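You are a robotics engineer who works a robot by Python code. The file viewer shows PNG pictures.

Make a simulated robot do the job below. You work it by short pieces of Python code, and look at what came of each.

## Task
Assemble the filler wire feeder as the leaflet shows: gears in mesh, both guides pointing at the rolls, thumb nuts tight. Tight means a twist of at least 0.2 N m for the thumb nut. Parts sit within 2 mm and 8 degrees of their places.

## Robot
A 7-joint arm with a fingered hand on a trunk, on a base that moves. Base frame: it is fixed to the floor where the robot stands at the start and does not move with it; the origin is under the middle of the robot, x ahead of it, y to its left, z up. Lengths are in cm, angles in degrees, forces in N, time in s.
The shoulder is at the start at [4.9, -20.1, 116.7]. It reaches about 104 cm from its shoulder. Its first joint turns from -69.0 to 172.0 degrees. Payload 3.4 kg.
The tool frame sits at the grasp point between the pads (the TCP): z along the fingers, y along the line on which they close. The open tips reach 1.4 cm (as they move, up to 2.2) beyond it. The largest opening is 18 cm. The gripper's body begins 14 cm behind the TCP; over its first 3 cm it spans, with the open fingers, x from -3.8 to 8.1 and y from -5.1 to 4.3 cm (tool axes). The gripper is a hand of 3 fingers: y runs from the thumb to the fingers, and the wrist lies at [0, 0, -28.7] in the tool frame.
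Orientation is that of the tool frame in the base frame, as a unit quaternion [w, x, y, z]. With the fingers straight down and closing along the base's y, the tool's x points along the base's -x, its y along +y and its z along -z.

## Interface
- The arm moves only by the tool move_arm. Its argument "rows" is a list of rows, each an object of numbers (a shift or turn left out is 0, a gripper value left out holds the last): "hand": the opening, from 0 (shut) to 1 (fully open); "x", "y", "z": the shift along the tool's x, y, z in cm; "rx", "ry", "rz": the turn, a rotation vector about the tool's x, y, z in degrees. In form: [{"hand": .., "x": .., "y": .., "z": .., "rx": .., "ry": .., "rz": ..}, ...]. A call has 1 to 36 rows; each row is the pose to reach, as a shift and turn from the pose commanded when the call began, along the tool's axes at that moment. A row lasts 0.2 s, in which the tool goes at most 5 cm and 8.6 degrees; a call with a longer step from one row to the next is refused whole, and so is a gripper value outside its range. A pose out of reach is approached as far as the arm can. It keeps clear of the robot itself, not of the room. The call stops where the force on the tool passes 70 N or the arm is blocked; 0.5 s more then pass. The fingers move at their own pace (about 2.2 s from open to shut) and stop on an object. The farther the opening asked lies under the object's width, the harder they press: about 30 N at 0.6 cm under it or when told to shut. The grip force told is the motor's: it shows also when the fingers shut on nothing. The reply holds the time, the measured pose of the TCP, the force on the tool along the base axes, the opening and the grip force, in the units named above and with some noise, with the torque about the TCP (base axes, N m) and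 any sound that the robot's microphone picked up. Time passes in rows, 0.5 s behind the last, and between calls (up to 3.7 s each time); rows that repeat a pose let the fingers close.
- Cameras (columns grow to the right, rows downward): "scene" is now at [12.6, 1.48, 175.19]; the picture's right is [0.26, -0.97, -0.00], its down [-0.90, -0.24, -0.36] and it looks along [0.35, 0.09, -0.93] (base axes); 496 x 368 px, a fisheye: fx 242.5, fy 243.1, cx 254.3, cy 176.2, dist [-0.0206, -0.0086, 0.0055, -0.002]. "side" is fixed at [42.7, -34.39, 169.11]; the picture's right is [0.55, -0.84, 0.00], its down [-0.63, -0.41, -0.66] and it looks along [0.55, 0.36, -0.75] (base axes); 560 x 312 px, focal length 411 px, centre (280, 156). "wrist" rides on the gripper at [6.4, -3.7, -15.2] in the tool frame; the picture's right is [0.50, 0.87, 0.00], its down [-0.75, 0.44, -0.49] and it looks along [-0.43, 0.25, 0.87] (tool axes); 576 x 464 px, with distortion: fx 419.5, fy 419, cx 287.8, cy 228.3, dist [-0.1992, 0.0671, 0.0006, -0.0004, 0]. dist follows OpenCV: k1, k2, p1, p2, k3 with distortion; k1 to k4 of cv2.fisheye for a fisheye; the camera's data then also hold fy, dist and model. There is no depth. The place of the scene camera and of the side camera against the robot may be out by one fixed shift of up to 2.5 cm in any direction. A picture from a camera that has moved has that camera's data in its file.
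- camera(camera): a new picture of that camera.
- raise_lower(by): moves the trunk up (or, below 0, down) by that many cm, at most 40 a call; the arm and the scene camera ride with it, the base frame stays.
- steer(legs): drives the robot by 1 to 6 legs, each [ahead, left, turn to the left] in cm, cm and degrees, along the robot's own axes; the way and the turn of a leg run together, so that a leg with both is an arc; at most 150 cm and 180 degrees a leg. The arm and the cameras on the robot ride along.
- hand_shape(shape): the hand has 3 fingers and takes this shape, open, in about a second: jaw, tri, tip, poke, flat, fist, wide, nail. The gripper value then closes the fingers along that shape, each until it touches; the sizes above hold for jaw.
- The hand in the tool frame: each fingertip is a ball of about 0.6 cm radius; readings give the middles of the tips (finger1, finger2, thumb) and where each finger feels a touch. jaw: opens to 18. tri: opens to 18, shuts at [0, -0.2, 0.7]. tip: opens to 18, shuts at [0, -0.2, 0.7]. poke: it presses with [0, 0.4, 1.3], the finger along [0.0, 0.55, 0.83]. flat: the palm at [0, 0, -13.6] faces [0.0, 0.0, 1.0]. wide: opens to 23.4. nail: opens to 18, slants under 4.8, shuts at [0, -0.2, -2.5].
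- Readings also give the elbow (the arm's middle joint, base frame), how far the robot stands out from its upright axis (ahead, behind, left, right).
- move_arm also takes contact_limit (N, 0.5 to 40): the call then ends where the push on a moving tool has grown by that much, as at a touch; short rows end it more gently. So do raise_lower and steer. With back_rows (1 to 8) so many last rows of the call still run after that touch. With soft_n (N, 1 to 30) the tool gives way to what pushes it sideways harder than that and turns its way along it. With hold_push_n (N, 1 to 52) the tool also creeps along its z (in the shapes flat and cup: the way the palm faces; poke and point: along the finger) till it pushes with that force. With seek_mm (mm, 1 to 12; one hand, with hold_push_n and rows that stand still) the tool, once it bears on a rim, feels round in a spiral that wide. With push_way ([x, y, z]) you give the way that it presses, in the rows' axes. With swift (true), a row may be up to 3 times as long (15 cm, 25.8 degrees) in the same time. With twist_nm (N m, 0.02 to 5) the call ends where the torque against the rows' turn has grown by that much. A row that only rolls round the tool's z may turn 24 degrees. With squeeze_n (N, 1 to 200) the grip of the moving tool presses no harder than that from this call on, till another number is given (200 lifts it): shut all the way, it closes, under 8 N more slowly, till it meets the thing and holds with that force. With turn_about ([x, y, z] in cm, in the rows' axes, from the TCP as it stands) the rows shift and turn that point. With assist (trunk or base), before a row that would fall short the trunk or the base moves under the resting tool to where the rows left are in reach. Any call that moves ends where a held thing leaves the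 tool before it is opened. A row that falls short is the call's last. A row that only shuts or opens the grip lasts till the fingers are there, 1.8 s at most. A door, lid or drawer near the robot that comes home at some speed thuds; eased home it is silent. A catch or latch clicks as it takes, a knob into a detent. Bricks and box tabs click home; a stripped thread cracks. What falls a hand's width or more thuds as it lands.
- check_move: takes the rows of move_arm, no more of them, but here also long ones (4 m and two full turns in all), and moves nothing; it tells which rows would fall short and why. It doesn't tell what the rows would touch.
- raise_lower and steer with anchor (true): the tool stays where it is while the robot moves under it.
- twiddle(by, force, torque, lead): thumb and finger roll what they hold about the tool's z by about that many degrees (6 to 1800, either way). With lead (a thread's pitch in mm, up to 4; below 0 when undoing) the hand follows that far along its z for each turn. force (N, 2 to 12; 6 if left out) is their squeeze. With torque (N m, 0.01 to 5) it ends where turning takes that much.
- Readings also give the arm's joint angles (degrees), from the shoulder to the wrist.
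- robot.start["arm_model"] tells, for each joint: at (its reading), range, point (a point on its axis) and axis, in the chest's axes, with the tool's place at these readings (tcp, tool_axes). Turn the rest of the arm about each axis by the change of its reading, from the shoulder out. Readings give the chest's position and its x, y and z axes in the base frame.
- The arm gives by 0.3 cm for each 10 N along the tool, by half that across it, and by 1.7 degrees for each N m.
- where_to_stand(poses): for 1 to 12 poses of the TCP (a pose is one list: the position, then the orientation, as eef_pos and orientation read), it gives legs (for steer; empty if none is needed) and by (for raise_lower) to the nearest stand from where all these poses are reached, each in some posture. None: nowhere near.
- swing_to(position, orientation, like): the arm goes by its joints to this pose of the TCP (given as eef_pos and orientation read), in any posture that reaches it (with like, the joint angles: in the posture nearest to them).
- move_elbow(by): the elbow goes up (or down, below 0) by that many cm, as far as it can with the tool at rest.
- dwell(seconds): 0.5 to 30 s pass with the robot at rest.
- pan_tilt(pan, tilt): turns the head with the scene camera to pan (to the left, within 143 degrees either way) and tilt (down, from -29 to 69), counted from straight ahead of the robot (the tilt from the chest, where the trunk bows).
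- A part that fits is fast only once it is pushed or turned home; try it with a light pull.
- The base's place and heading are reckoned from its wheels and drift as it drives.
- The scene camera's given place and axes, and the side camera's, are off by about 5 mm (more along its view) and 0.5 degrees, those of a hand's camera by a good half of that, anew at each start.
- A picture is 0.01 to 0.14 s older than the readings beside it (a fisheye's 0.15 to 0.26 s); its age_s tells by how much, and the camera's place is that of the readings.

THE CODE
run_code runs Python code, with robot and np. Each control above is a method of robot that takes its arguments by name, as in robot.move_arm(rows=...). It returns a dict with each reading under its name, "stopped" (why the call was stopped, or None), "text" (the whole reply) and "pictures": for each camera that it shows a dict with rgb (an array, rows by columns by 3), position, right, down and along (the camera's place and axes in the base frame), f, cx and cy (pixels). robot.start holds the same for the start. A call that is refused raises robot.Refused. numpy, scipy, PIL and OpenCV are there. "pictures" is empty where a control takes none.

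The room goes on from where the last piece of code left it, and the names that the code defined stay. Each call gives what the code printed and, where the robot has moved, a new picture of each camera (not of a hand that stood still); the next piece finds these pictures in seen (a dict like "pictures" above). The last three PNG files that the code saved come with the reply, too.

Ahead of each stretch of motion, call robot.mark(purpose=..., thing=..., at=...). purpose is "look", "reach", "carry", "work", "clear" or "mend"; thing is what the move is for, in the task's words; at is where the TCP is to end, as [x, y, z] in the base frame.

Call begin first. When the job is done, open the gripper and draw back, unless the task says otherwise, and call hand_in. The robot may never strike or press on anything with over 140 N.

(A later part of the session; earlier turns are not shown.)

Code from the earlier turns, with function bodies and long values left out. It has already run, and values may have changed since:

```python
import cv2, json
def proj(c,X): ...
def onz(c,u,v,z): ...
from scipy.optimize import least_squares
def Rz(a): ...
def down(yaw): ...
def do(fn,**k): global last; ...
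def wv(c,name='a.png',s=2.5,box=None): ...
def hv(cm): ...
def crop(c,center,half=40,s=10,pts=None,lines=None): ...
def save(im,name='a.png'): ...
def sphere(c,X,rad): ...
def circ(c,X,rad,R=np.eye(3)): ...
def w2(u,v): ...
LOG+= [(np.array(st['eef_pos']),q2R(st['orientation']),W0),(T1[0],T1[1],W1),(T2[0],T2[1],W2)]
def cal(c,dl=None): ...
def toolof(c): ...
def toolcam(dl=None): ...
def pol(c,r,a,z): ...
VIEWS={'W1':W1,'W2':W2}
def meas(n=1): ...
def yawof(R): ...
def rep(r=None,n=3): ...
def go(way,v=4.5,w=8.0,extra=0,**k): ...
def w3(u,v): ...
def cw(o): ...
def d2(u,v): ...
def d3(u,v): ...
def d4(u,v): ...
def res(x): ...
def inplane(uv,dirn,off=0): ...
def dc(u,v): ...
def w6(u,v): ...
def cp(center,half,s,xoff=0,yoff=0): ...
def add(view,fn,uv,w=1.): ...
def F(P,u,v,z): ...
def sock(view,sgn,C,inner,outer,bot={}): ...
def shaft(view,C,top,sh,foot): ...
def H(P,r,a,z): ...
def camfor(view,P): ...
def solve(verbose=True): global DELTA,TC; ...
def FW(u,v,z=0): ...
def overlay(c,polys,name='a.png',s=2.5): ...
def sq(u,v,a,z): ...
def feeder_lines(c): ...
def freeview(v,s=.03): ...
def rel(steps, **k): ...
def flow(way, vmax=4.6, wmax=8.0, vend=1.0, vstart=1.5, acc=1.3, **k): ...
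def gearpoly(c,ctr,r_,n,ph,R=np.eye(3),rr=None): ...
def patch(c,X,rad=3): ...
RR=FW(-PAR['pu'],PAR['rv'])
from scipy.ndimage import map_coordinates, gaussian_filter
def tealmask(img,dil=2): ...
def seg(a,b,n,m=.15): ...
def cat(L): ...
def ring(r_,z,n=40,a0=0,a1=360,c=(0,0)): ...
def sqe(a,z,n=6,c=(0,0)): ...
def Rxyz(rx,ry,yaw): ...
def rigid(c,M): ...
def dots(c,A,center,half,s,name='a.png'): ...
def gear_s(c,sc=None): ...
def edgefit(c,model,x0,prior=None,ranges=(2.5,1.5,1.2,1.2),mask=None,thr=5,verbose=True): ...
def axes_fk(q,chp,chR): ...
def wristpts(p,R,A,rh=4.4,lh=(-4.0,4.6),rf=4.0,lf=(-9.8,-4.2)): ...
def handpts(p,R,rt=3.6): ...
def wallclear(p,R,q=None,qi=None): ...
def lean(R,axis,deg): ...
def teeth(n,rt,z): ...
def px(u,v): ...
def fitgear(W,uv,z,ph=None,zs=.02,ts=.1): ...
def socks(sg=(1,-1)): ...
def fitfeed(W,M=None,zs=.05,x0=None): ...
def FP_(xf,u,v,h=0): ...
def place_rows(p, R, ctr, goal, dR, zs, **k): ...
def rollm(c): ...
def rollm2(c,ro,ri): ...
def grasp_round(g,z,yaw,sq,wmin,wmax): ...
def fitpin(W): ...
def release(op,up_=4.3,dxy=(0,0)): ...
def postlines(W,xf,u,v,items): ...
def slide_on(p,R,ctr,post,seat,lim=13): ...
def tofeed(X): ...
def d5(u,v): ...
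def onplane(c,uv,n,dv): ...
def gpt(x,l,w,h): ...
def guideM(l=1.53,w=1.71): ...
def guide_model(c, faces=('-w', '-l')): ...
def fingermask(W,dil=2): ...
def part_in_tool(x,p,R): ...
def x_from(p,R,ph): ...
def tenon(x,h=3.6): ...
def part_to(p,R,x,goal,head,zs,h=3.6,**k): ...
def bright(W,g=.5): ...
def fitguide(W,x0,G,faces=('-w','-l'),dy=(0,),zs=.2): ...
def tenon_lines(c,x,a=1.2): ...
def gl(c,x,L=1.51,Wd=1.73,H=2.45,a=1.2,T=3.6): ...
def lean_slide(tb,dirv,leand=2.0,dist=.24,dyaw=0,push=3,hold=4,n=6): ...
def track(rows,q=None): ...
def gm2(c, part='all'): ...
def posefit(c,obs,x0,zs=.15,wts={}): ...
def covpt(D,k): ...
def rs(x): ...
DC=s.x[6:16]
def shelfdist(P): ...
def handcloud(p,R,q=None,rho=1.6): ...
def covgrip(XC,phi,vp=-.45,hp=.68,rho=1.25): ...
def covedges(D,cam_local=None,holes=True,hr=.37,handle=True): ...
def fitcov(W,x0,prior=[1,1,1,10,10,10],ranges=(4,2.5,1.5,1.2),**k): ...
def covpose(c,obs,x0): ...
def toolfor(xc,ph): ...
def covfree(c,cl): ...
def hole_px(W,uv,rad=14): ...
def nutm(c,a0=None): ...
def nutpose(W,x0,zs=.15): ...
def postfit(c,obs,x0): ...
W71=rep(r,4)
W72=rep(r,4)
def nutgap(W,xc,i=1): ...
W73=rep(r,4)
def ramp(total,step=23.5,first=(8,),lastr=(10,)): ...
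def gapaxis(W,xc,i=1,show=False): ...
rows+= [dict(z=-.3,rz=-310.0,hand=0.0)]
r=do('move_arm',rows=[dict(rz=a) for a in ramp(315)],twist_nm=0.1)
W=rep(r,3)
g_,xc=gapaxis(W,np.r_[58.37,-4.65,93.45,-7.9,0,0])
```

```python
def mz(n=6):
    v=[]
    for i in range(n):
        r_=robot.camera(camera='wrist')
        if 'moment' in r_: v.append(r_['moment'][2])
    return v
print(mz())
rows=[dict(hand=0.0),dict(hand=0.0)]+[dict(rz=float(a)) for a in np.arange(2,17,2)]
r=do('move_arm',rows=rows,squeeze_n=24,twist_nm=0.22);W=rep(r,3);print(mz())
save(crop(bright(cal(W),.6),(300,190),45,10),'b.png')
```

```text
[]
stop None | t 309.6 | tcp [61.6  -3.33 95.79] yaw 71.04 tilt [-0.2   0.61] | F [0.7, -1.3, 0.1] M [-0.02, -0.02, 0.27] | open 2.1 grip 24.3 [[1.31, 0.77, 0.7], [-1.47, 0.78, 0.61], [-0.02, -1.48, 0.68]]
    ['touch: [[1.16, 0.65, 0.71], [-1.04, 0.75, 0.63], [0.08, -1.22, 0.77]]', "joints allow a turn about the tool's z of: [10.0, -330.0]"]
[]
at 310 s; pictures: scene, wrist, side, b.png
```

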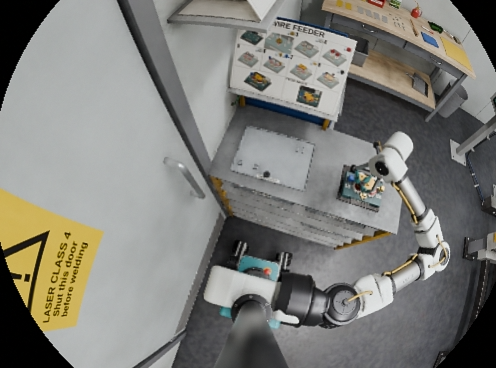

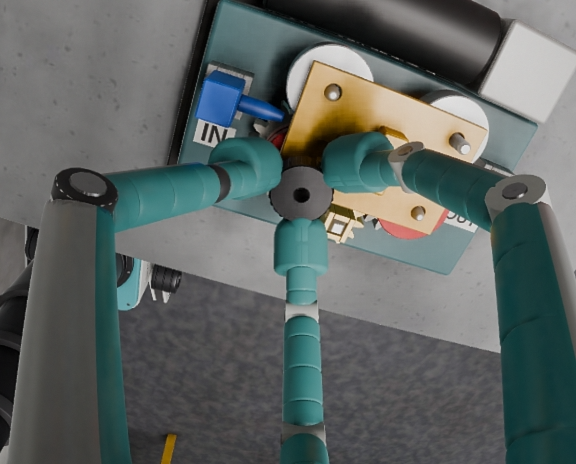

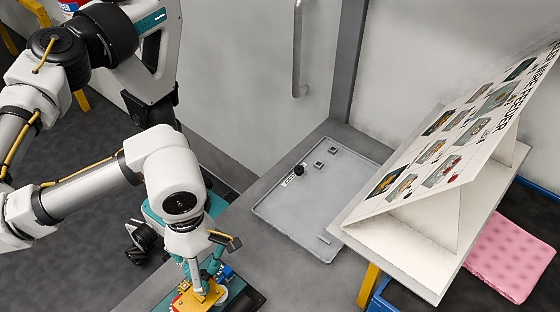

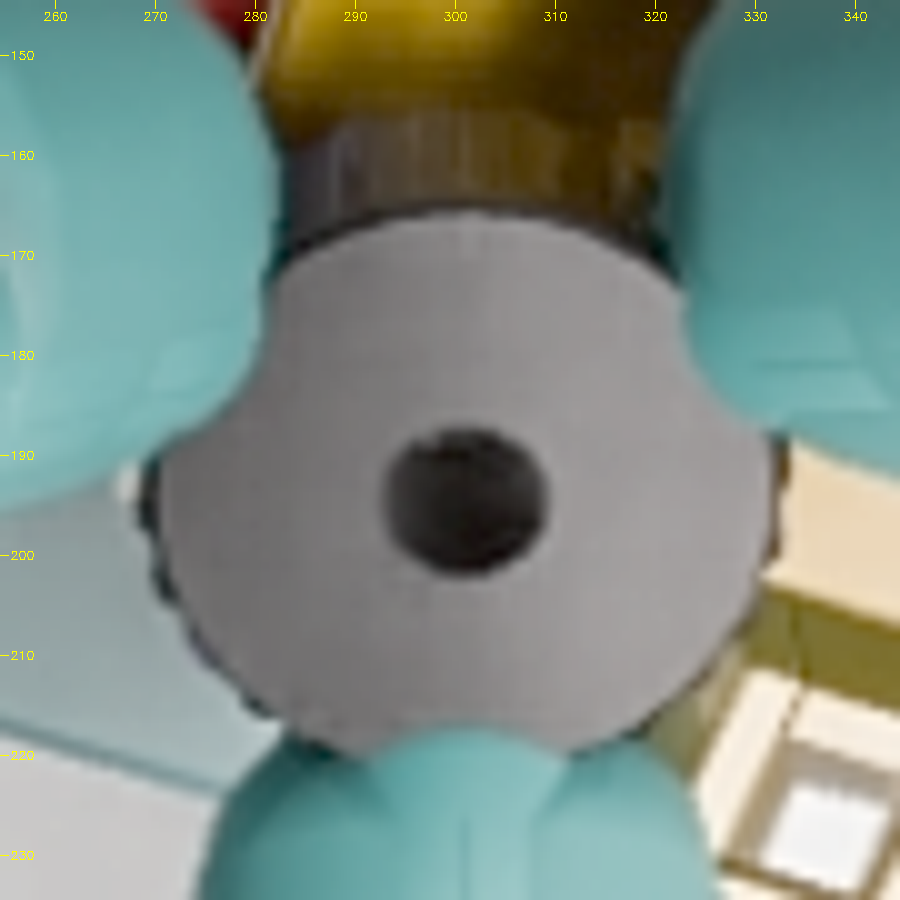

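```python
r=do('move_arm',rows=[dict(rz=float(a)) for a in (2,4,5.5,7)],twist_nm=0.12);W=rep(r,4);VIEWS['W74']=W
g_,xc=gapaxis(W,np.r_[58.35,-4.8,93.33,-7.9,0,0])
```

```text
stop None | t 310.8 | tcp [61.77 -3.25 95.81] yaw 63.66 tilt [-0.25  0.5 ] | F [0.3, -1.5, 0.6] M [-0.01, 0.0, 0.25] | open 2.1 grip 24.2 [[1.31, 0.77, 0.7], [-1.47, 0.78, 0.61], [-0.02, -1.48, 0.68]]
    ['touch: [[1.17, 0.64, 0.75], [-1.14, 0.6, 0.61], [-0.03, -1.16, 0.65]]', "joints allow a turn about the tool's z of: [0.0, -340.0]"]
fit [58.464, -4.638, 93.284, -8.167, -0.024, -0.036] n 92 / 162 med 0.17
gap 0.13 res [ 1.6 -0.1] tcp - stud [ 0.07 -0.11  2.52]
at 311 s; pictures: scene, wrist, side
```

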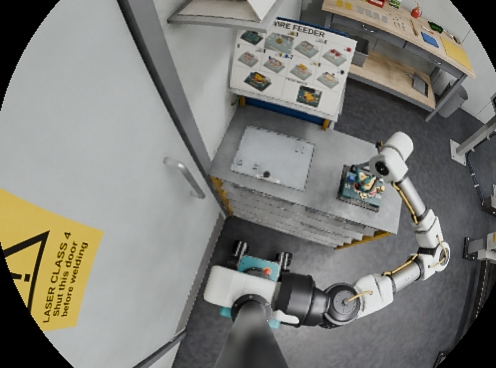

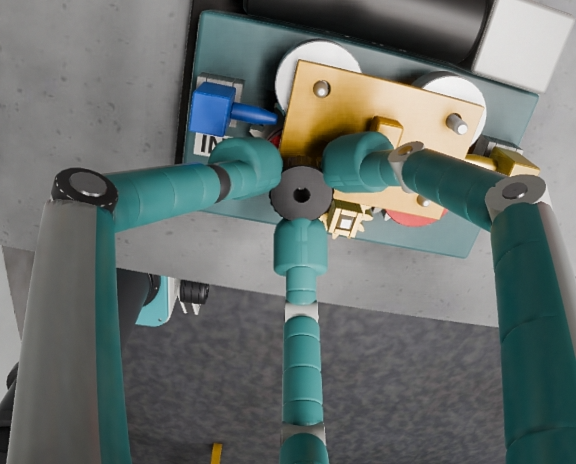

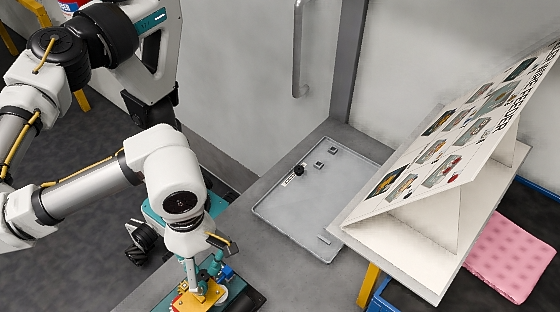

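```python
def knurl(W):
    c=cal(W);p,R=toolof(W);h_=hole_px(W,hole_px(W,(301,194),12),11);o=onz(c,*h_,p[2]-.2)
    a=np.radians(np.arange(0,360,.5));g=bright(W,.5)['rgb'].astype(float);out=[]
    for r_,z in[(r_,-.06) for r_ in np.arange(1.12,1.5,.008)]:
        uv=proj(c,o+np.stack([r_*np.cos(a),r_*np.sin(a),np.full(len(a),z)],1))
        out.append(np.stack([map_coordinates(g[...,k],[uv[:,1],uv[:,0]],order=3) for k in range(3)],-1))
    im=np.clip(np.array(out),0,255).astype(np.uint8);im=cv2.resize(im,None,fx=2.5,fy=2.5,interpolation=cv2.INTER_CUBIC)
    for d in range(0,360,15): cv2.line(im,(d*5,0),(d*5,10),(255,0,0),1);cv2.putText(im,str(d),(d*5,20),0,.35,(255,0,0),1)
    return im
print([round(yawof(toolof(l[2])[1]),1) for l in LOG[-3:]])
save(np.vstack([knurl(l[2]) for l in LOG[-3:]]),'b.png')
save(np.hstack([crop(bright(cal(l[2]),.5),(301,190),40,8) for l in LOG[-3:]]),'c.png')
```

```text
[86.2, 71.0, 63.7]
at 311 s; pictures: b.png, c.png
```

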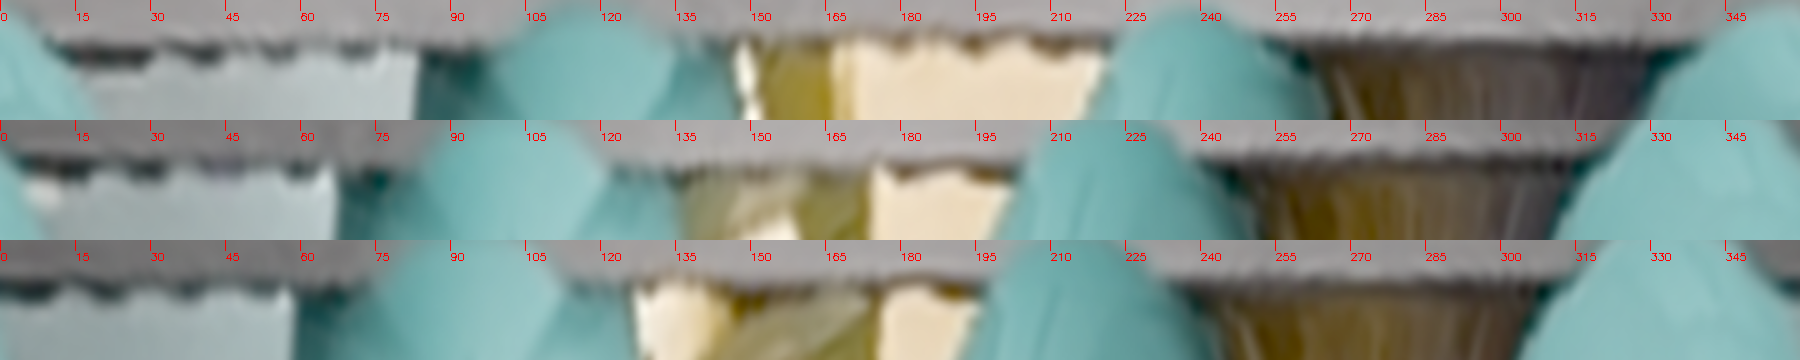

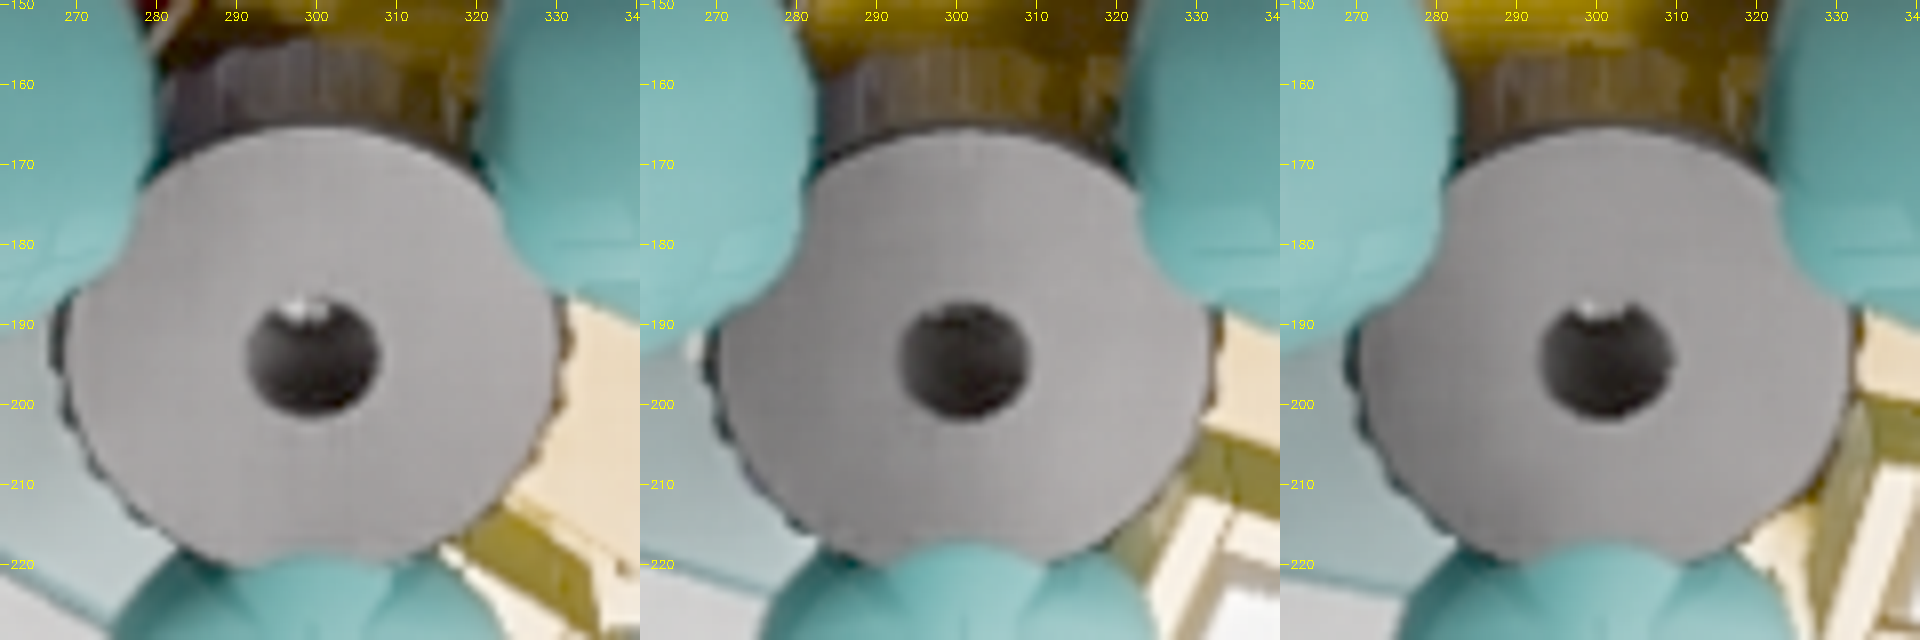

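```python
rows=[dict(hand=hv(3.0)),dict(rz=-12.0),dict(rz=-34.0),dict(rz=-46.0),dict(rz=-46.0,hand=0.0),dict(rz=-46.0,hand=0.0)]
r=do('move_arm',rows=rows,squeeze_n=24);Wa=rep(r,3)
assert 1.8<r['opening']<2.5
r=do('move_arm',rows=[dict(rz=float(a)) for a in np.arange(3,43,3)],twist_nm=0.34);Wb=rep(r,3)
save(np.vstack([knurl(Wa),knurl(Wb)]),'b.png')
```

```text
stop None | t 313.7 | tcp [61.65 -3.23 95.86] yaw 109.07 tilt [-0.1   0.64] | F [1.2, -0.3, 1.2] M [-0.03, 0.02, -0.06] | open 2.34 grip 17.1 [[1.33, 0.93, 0.72], [-1.38, 0.8, 0.72], [0.01, -1.6, 0.62]]
    ['mean force: [0.41, -0.2, 0.45]', 'touch: [[1.12, 0.62, 0.73], [-1.1, 0.64, 0.66], [0.01, -1.17, 0.63]]', "joints allow a turn about the tool's z of: [50.0, -290.0]"]
stop stopped in row 12: the torque grew by the amount asked; the commanded pose is now the measured one | t 317.9 | tcp [61.8  -3.34 95.75] yaw 77.25 tilt [0.01 0.87] | F [1.7, -0.2, 1.2] M [-0.01, 0.02, 0.28] | open 2.42 grip 23.9 [[1.21, 1.04, 0.54], [-1.34, 0.71, 0.7], [0.01, -1.6, 0.62]]
    ['touch: [[1.01, 0.83, 0.62], [-1.14, 0.49, 0.67], [-0.03, -1.28, 0.63]]', "joints allow a turn about the tool's z of: [10.0, -320.0]", 'stopped in row 12: the torque grew by the amount asked; the commanded pose is now the measured one']
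at 318 s; pictures: scene, wrist, side, b.png
```

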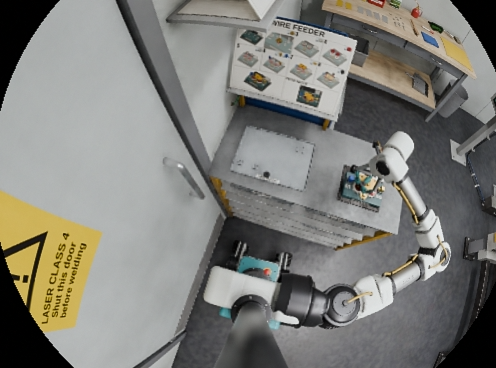

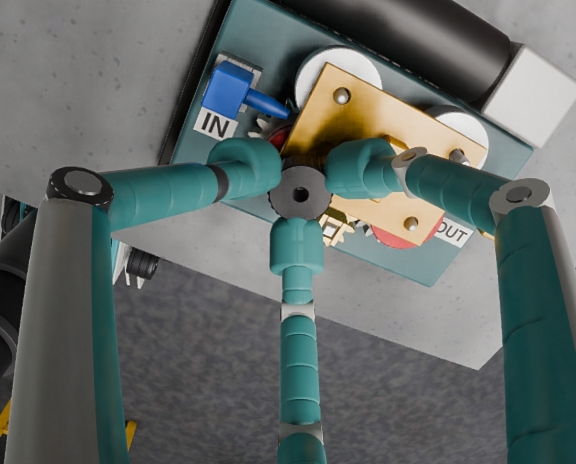

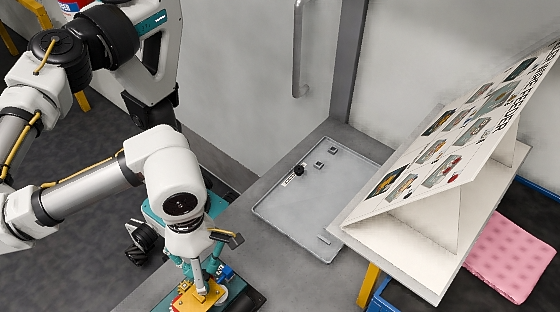

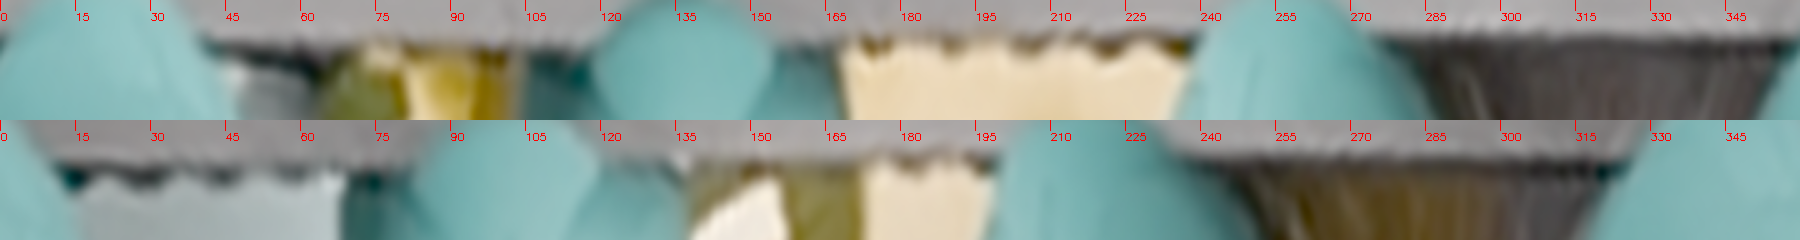

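```python
r=do('move_arm',rows=[dict(hand=0.0)]+[dict(rz=float(a)) for a in (2.5,5,7,8.5)],squeeze_n=32,twist_nm=0.12);Wc=rep(r,3)
save(np.vstack([knurl(Wb),knurl(Wc)]),'b.png')
```

```text
stop None | t 319.4 | tcp [61.6  -3.18 95.86] yaw 68.81 tilt [-0.19  0.72] | F [1.3, 1.8, 0.7] M [0.0, 0.01, 0.36] | open 2.41 grip 30.3 [[1.37, 0.75, 0.55], [-1.29, 0.83, 0.53], [-0.01, -1.5, 0.63]]
    ['touch: [[1.12, 0.67, 0.54], [-0.98, 0.64, 0.56], [-0.04, -1.27, 0.64]]', "joints allow a turn about the tool's z of: [0.0, -330.0]"]
at 319 s; pictures: scene, wrist, side, b.png
```

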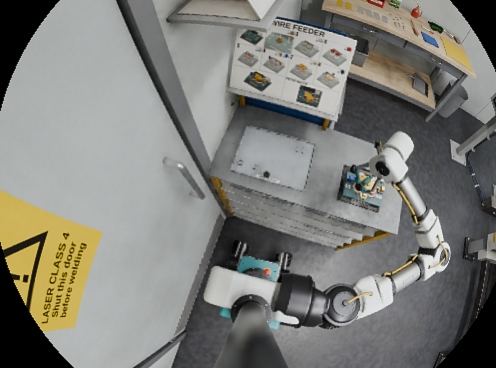

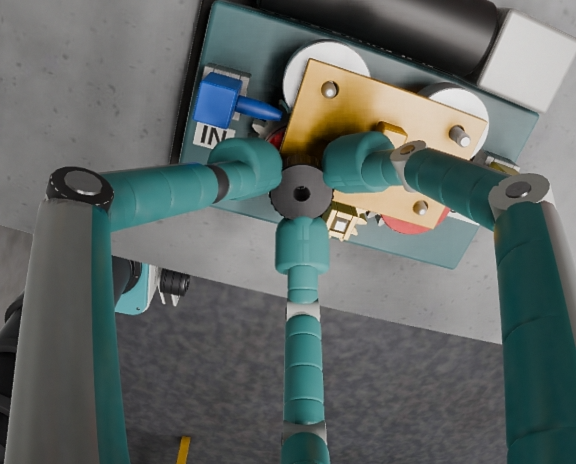

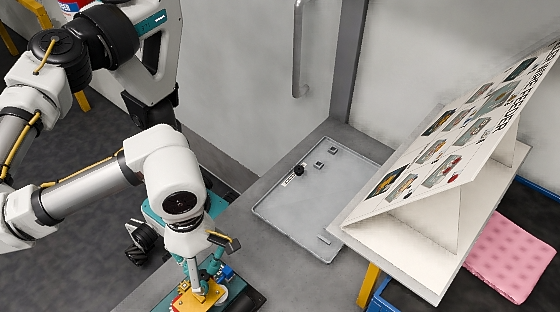

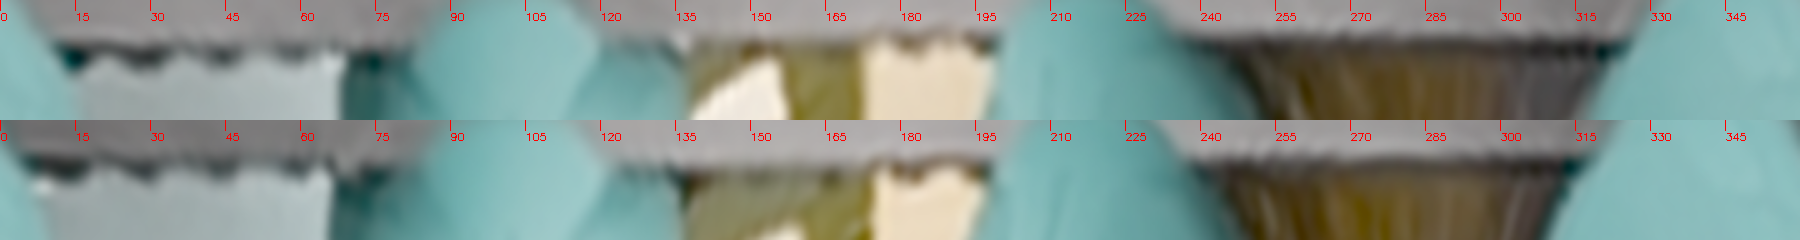

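```python
robot.mark(purpose='clear',thing='first thumb nut',at=[61.65,-3.3,98.3])
r=rel([(0,0,0,0,hv(3.3),1),(0,0,.8,0,hv(3.3),.8),(0,0,2.3,0,hv(3.3),1.5)],squeeze_n=10)
W75=rep(r,3);VIEWS['W75']=W75
robot.mark(purpose='reach',thing='second thumb nut',at=[99.8,-2.75,88.95])
way=[((67,-3.2,99.5),-268,hv(3.3)),((82,-3,98.5),-200,hv(3.3)),((96,-2.8,95.5),-140,hv(3.3)),((99.78,-2.74,91.8),-126.3,hv(3.3))]
rows=flow(way,dry=True,vend=.6,wmax=8.4);print(len(rows),robot.check_move(rows=rows)['text'])
r=flow(way,vend=.6,wmax=8.4)
W76=rep(r,4);VIEWS['W76']=W76
wv(W75,'c.png',2);wv(W76,'d.png',2)
```

```text
stop None | t 321.1 | tcp [61.69 -3.37 98.18] yaw 68.09 tilt [-0.1   0.67] | F [1.0, -0.1, 0.4] M [0.01, 0.02, -0.02] | open 3.29 grip 0.1 [[1.94, 1.18, 0.65], [-1.9, 1.11, 0.66], [-0.02, -2.15, 0.73]]
    ["joints allow a turn about the tool's z of: [0.0, -330.0]"]
22 every row is in reach
fingertips at the last pose, as now bent (base frame): [[101.9, -1.7, 91.1], [99.5, -4.8, 91.1], [97.9, -1.3, 91.1]]
stop None | t 325.9 | tcp [99.85 -2.64 91.87] yaw -126.30 tilt [-0.19 -0.05] | F [0.3, -0.2, -0.6] M [-0.01, 0.03, 0.0] | open 3.27 grip 0.1 [[2.03, 1.26, 0.76], [-1.92, 1.22, 0.74], [-0.02, -2.15, 0.73]]
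    ["joints allow a turn about the tool's z of: [130.0, -210.0]"]
at 326 s; pictures: scene, wrist, side, c.png, d.png
```

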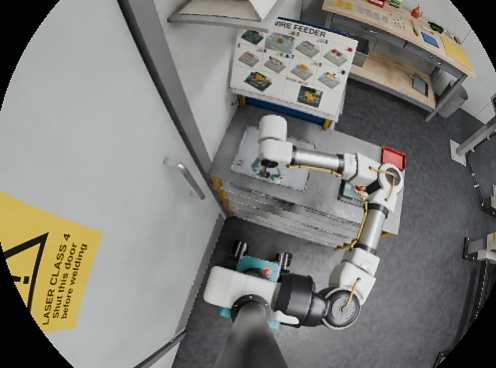

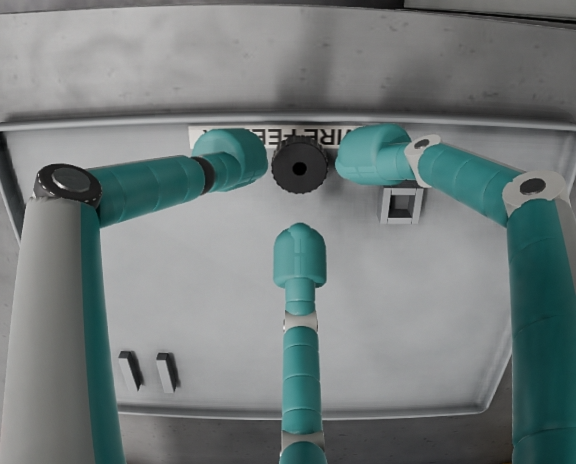

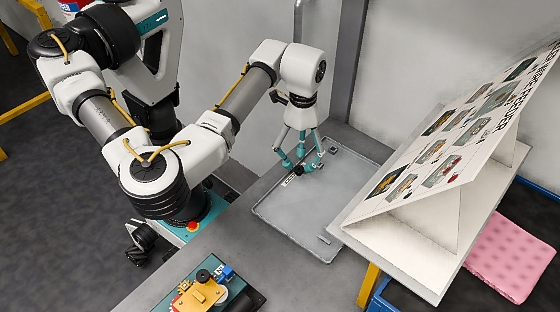

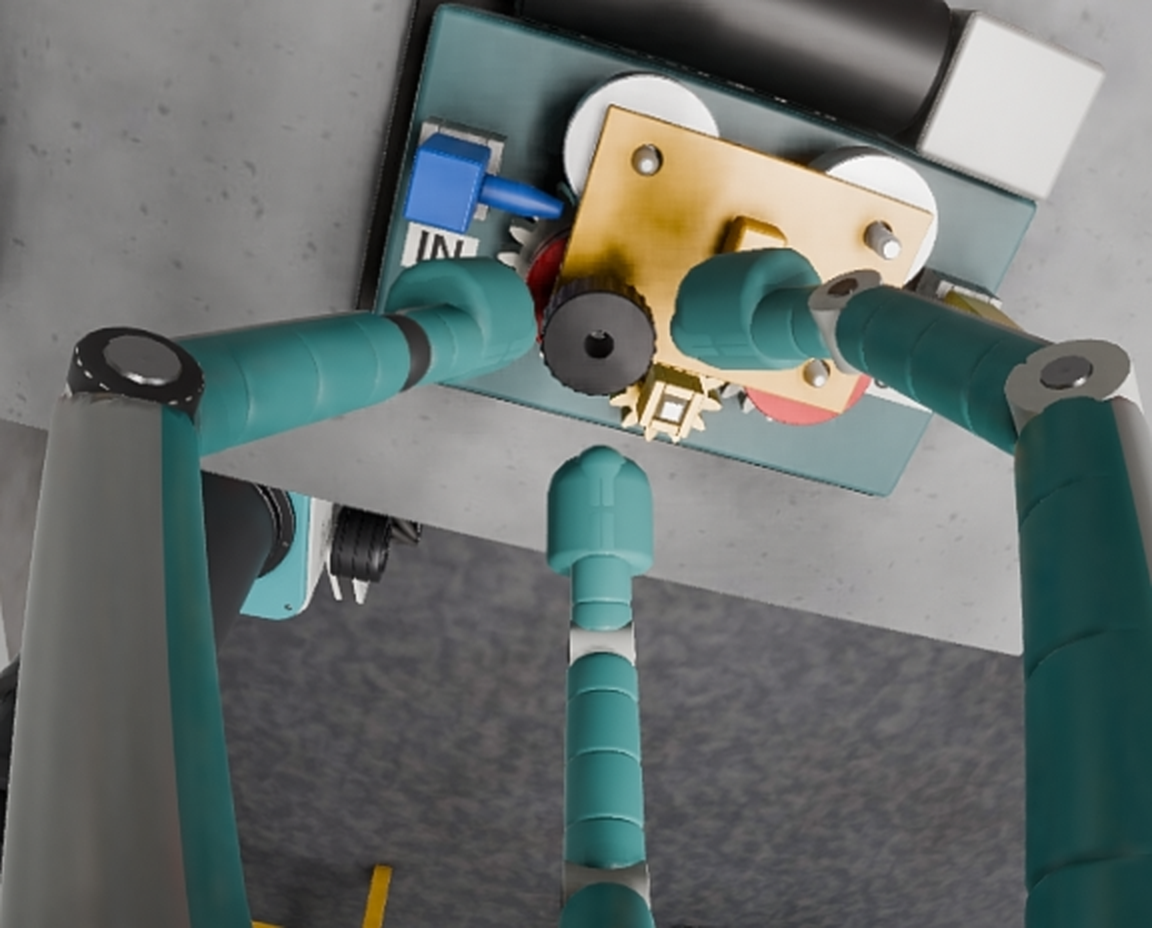

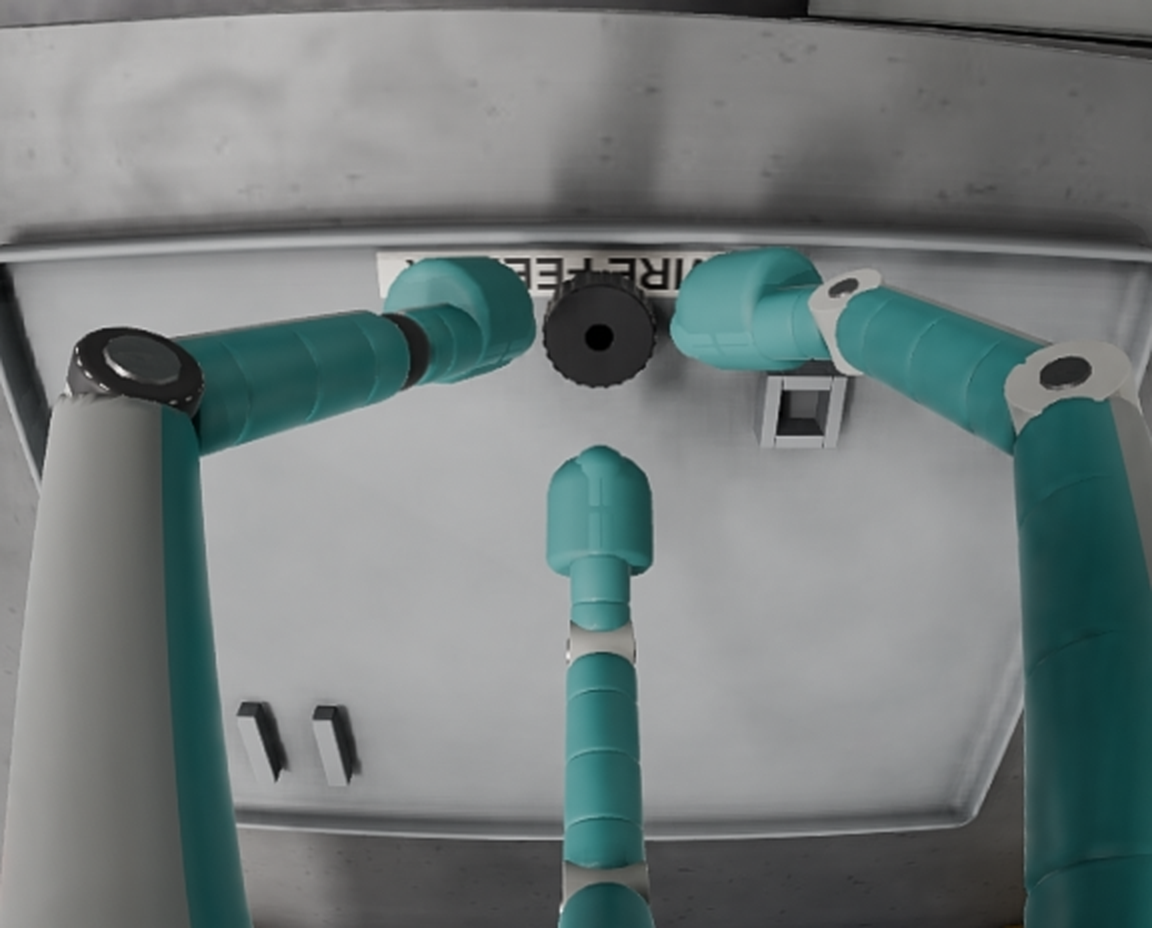

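```python
c=cal(W76);h2=hole_px(W76,hole_px(W76,(299.3,168.5),10),10);n2=onz(c,*h2,88.72);print(n2)
g=np.array([n2[0],n2[1],88.98])
r=go([((g[0],g[1],90.0),down(-126.3),None,.9),(g,down(-126.3),None,.35)],contact_limit=3)
W=rep(r,2);c=cal(W);p,R=toolof(W)
hh_=hole_px(W,hole_px(W,proj(c,np.r_[g[:2],88.72])[0],12),11);n=onz(c,*hh_,88.72);print('nut-tcp',n-p)
assert r['stopped'] is None and np.linalg.norm((n-p)[:2])<.28
r=do('move_arm',rows=[dict(hand=0.0),dict(hand=0.0)],squeeze_n=10)
W77=rep(r,3);VIEWS['W77']=W77;p,R=toolof(W77);c=cal(W77)
xn0=nutpose(W77,np.r_[onz(c,*hole_px(W77,hole_px(W77,(302,193),12),11),88.72),0,0,0],zs=.08)
phn=part_in_tool(np.r_[xn0[:4],xn0[4]+1e-6,xn0[5]],p,R);print(phn[0])
save(crop(bright(c,.5),(302,190),55,9,pts=nutpose.pts),'b.png')
```

```text
[99.8  -2.76 88.72]
stop None | t 327.8 | tcp [99.71 -2.75 88.95] yaw -126.33 tilt [-0.14 -0.02] | F [0.2, -0.1, 1.0] M [0.0, 0.01, 0.0] | open 3.27 grip 0.0 [[2.03, 1.26, 0.76], [-1.92, 1.22, 0.74], [-0.02, -2.15, 0.73]]
    ["joints allow a turn about the tool's z of: [130.0, -210.0]"]
nut-tcp [ 0.05  0.   -0.23]
stop None | t 328.9 | tcp [99.71 -2.75 88.93] yaw -126.32 tilt [-0.14 -0.01] | F [-1.4, 0.3, 0.4] M [0.01, 0.01, 0.0] | open 2.28 grip 7.0 [[1.44, 0.89, 0.72], [-1.49, 0.86, 0.65], [0.01, -1.54, 0.62]]
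    ['mean force: [-0.1, 0.37, 0.28]', 'touch: [[1.02, 0.75, 0.75], [-1.23, 0.6, 0.7], [-0.05, -1.22, 0.68]]', "joints allow a turn about the tool's z of: [130.0, -210.0]"]
fit [99.682, -2.916, 88.758, 0.0, 2.415, 0.441] n 62 / 70 med 0.13
[-0.15  0.07  0.18]
at 329 s; pictures: scene, wrist, side, b.png
```

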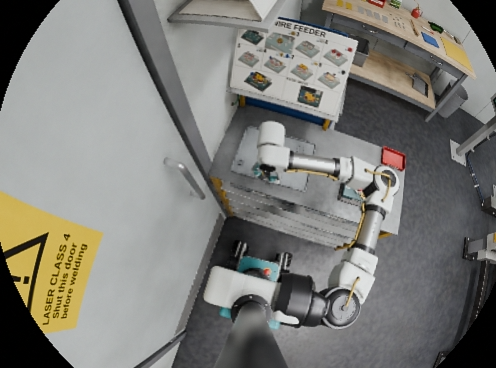

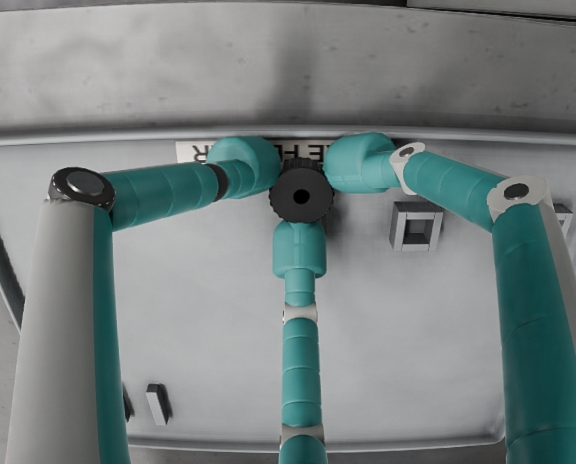

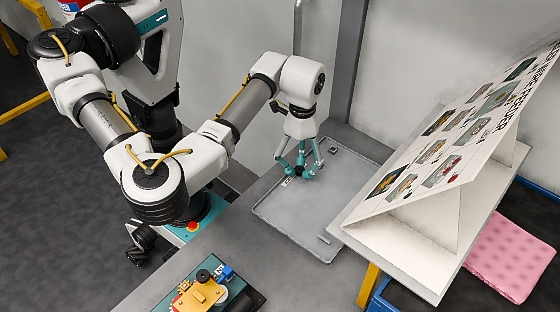

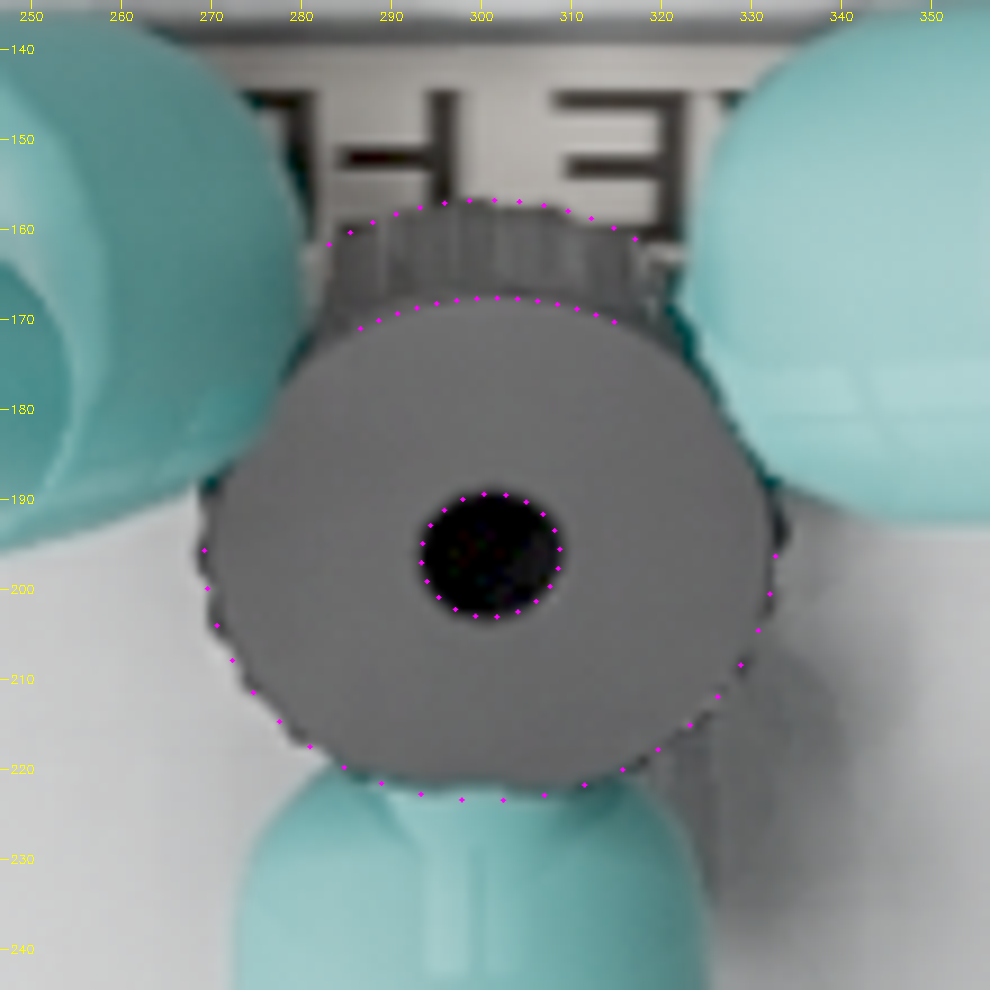

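```python
Rn=Rxyz(4.3,.3,0);nb_t=R.T@(xn0[:3]+Rn@[0,0,-2.22]-p);na_t=R.T@Rn[:,2];print(nb_t,na_t)
robot.mark(purpose='carry',thing='second thumb nut',at=[55.2,-6.42,96.3])
Rf=down(24);pf=np.r_[RR[0],RR[1],94.57+.55]-Rf@nb_t
way=[((99.2,-2.8,92.0),-120,None),((90,-3.6,97.5),-85,None),((66,-5.6,100.2),5,None),((57.5,-6.3,99.6),22,None),((pf[0]+.1,pf[1],98.6),24,None),(pf,24,None)]
rows=flow(way,dry=True,vstart=1,vend=.4,wmax=8.4);print(len(rows),robot.check_move(rows=rows)['text'])
r=flow(way,vstart=1,vend=.4,wmax=8.4)
W78=rep(r,5);VIEWS['W78']=W78
wv(W78,'d.png')
```

```text
[-0.02 -0.03  2.39] [-0.06  0.05 -1.  ]
23 every row is in reach
fingertips at the last pose, as now bent (base frame): [[53.4, -6.1, 96.5], [56.1, -5.0, 96.6], [55.7, -7.9, 96.6]]
stop None | t 334.0 | tcp [55.07 -6.38 97.12] yaw 23.86 tilt [0.36 0.06] | F [-0.1, 0.2, -1.1] M [-0.03, 0.03, 0.04] | open 2.28 grip 7.6 [[1.39, 0.81, 0.68], [-1.48, 0.83, 0.59], [0.01, -1.66, 0.69]]
    ['touch: [[0.97, 0.65, 0.77], [-1.07, 0.56, 0.62], [0.05, -1.31, 0.77]]', "joints allow a turn about the tool's z of: [330.0, 0.0]"]
at 334 s; pictures: scene, wrist, side, d.png
```

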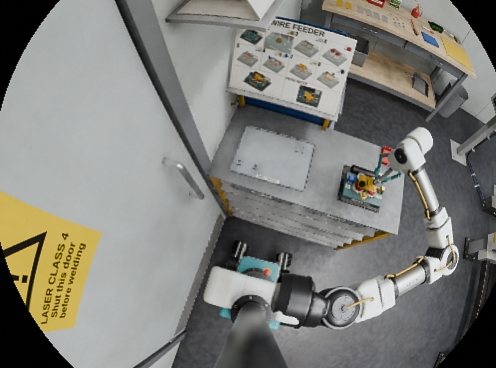

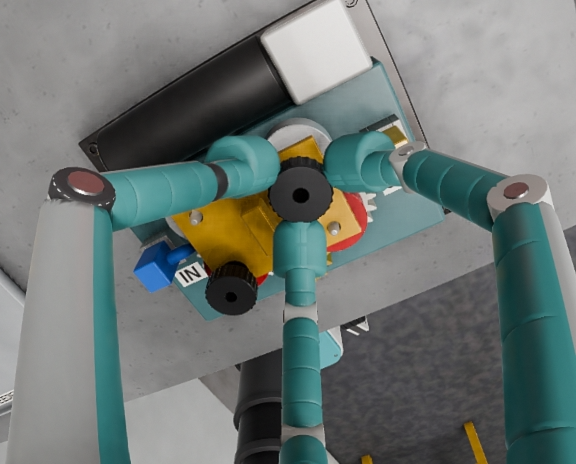

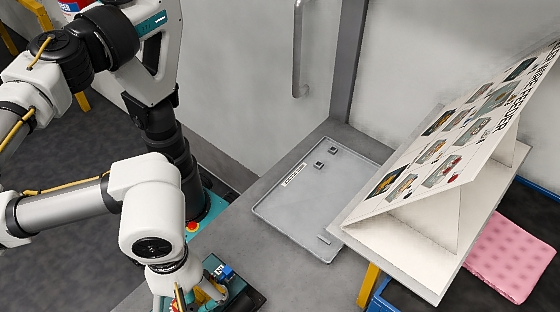

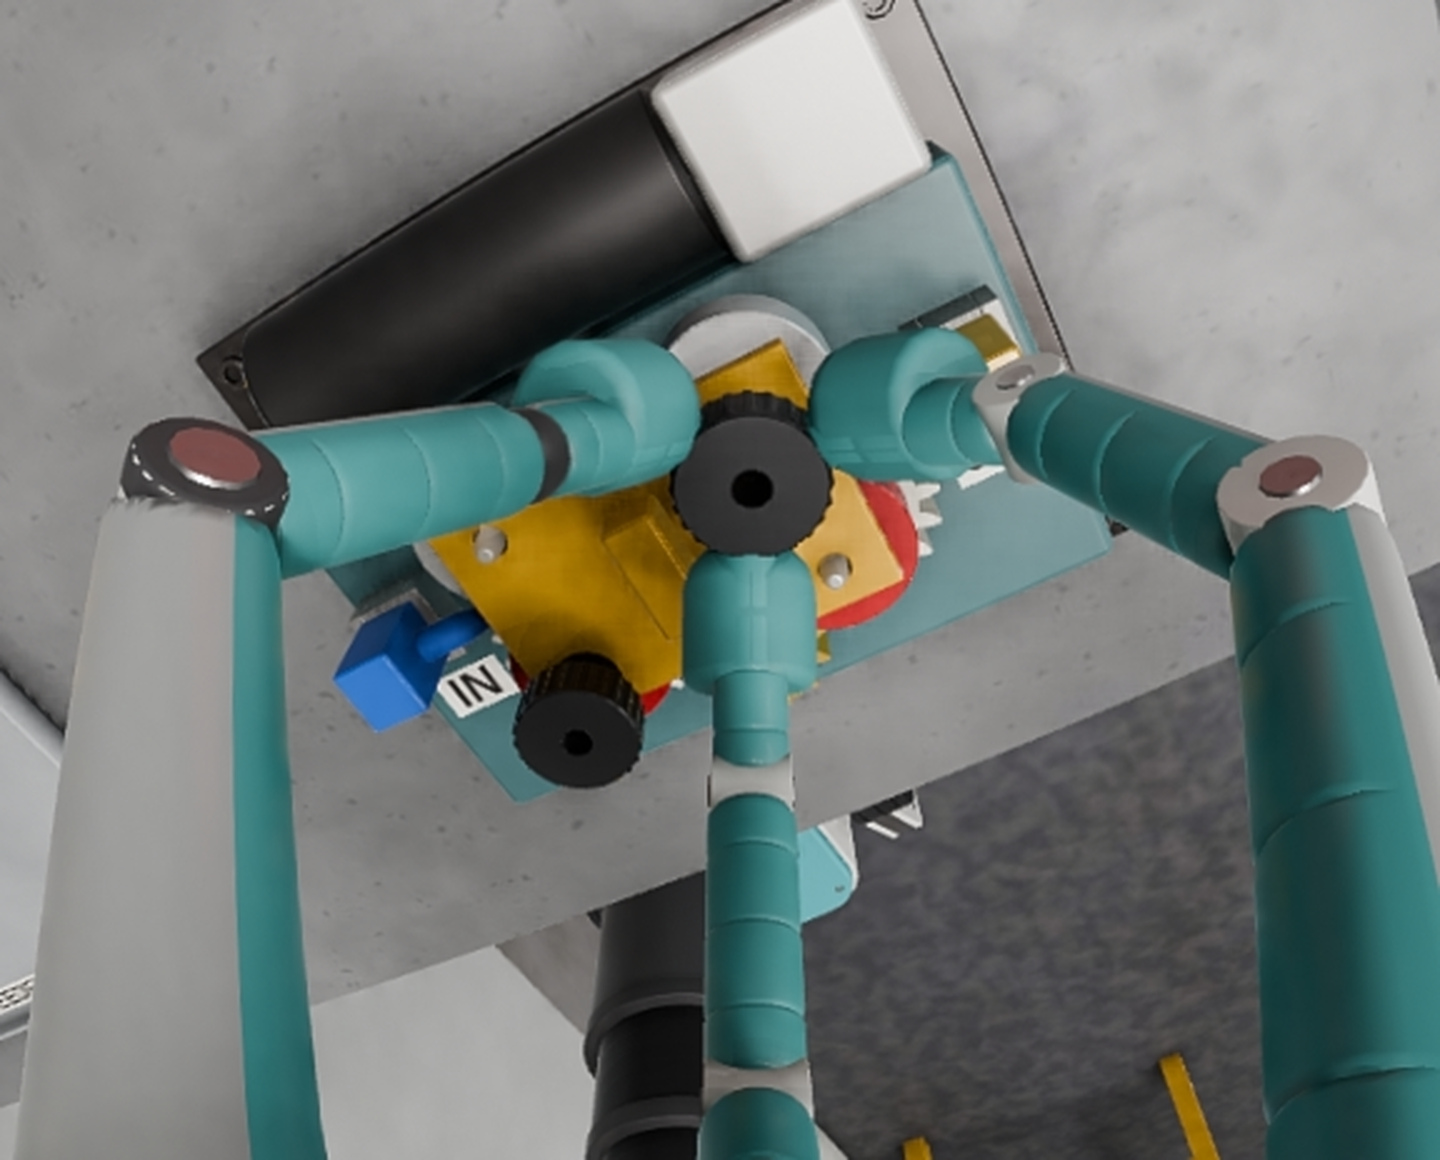

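```python
W=W78;c=cal(W);p,R=toolof(W)
xn=nutpose(W,np.r_[p+R@phn[0],0,0,0],zs=.03);i2=crop(bright(c,.5),(301,190),40,11,pts=nutpose.pts)
f0=np.r_[58.42,-4.9,93.33,-7.9,0,0]
oc={('c',-1,-1):np.array(px(778,340)),('c',-1,1):np.array(px(906,582)),('h',1,-1):np.array(px(490,542)),('h',-1,1):np.array(px(836,568))}
def rs(y): return np.r_[np.concatenate([proj(c,y[:3]+Rz(y[3])@covpt(DC,k))[0]-uv for k,uv in oc.items()]),(y[2]-93.33)/.3]
s=least_squares(rs,f0[:4]);print(s.x,s.fun.round(1))
xc=fitcov(W,np.r_[s.x,0,0],prior=[1,1,.3,3,.1,.1],ranges=(2.5,1.5,1.2),hr=.358)
stud=xc[:3]+Rz(xc[3])@[-2.985,-1.94,1.27];print('stud',stud)
cd=c['position']-xn[:3];cd[2]=0;cd/=np.linalg.norm(cd)
tl=np.array([xn[5],-xn[4],0])-2.05*cd;print('tilt of top',tl,'toward cam',tl@cd)
print('nut top',xn[:3],'bottom by carry',p+R@nb_t,'bottom by fit',xn[:3]-2.22*np.r_[np.radians(tl[:2]),1])
flb=xc[:3]+Rz(xc[3])@[2.985,1.94,0]
i3=crop(bright(c,.45),(232,285),40,11,lines=[circ(c,flb,.7),circ(c,flb+[0,0,2.25],1.27),circ(c,flb+[0,0,2.25],.31)])
save(np.hstack([i2,i3]),'b.png')
save(crop(bright(c,.7),(275,200),110,6,pts=fitcov.pts)[200:1150],'c.png')
```

```text
fit [55.177, -6.302, 96.944, 0.0, -0.448, -0.088] n 62 / 70 med 0.20
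[58.41 -4.78 93.46 -7.57] [ 0.9  0.7 -0.1 -1.2 -0.5  0.4 -0.3  0.   0.4]
fit [58.434, -4.736, 93.33, -7.836, 0.009, -0.033] n 120 / 238 med 0.29
stud [55.21 -6.25 94.6 ]
tilt of top [1.03 2.17 0.  ] toward cam -2.3771770515293884
nut top [55.18 -6.3  96.94] bottom by carry [55.11 -6.4  94.73] bottom by fit [55.14 -6.39 94.72]
at 334 s; pictures: b.png, c.png
```

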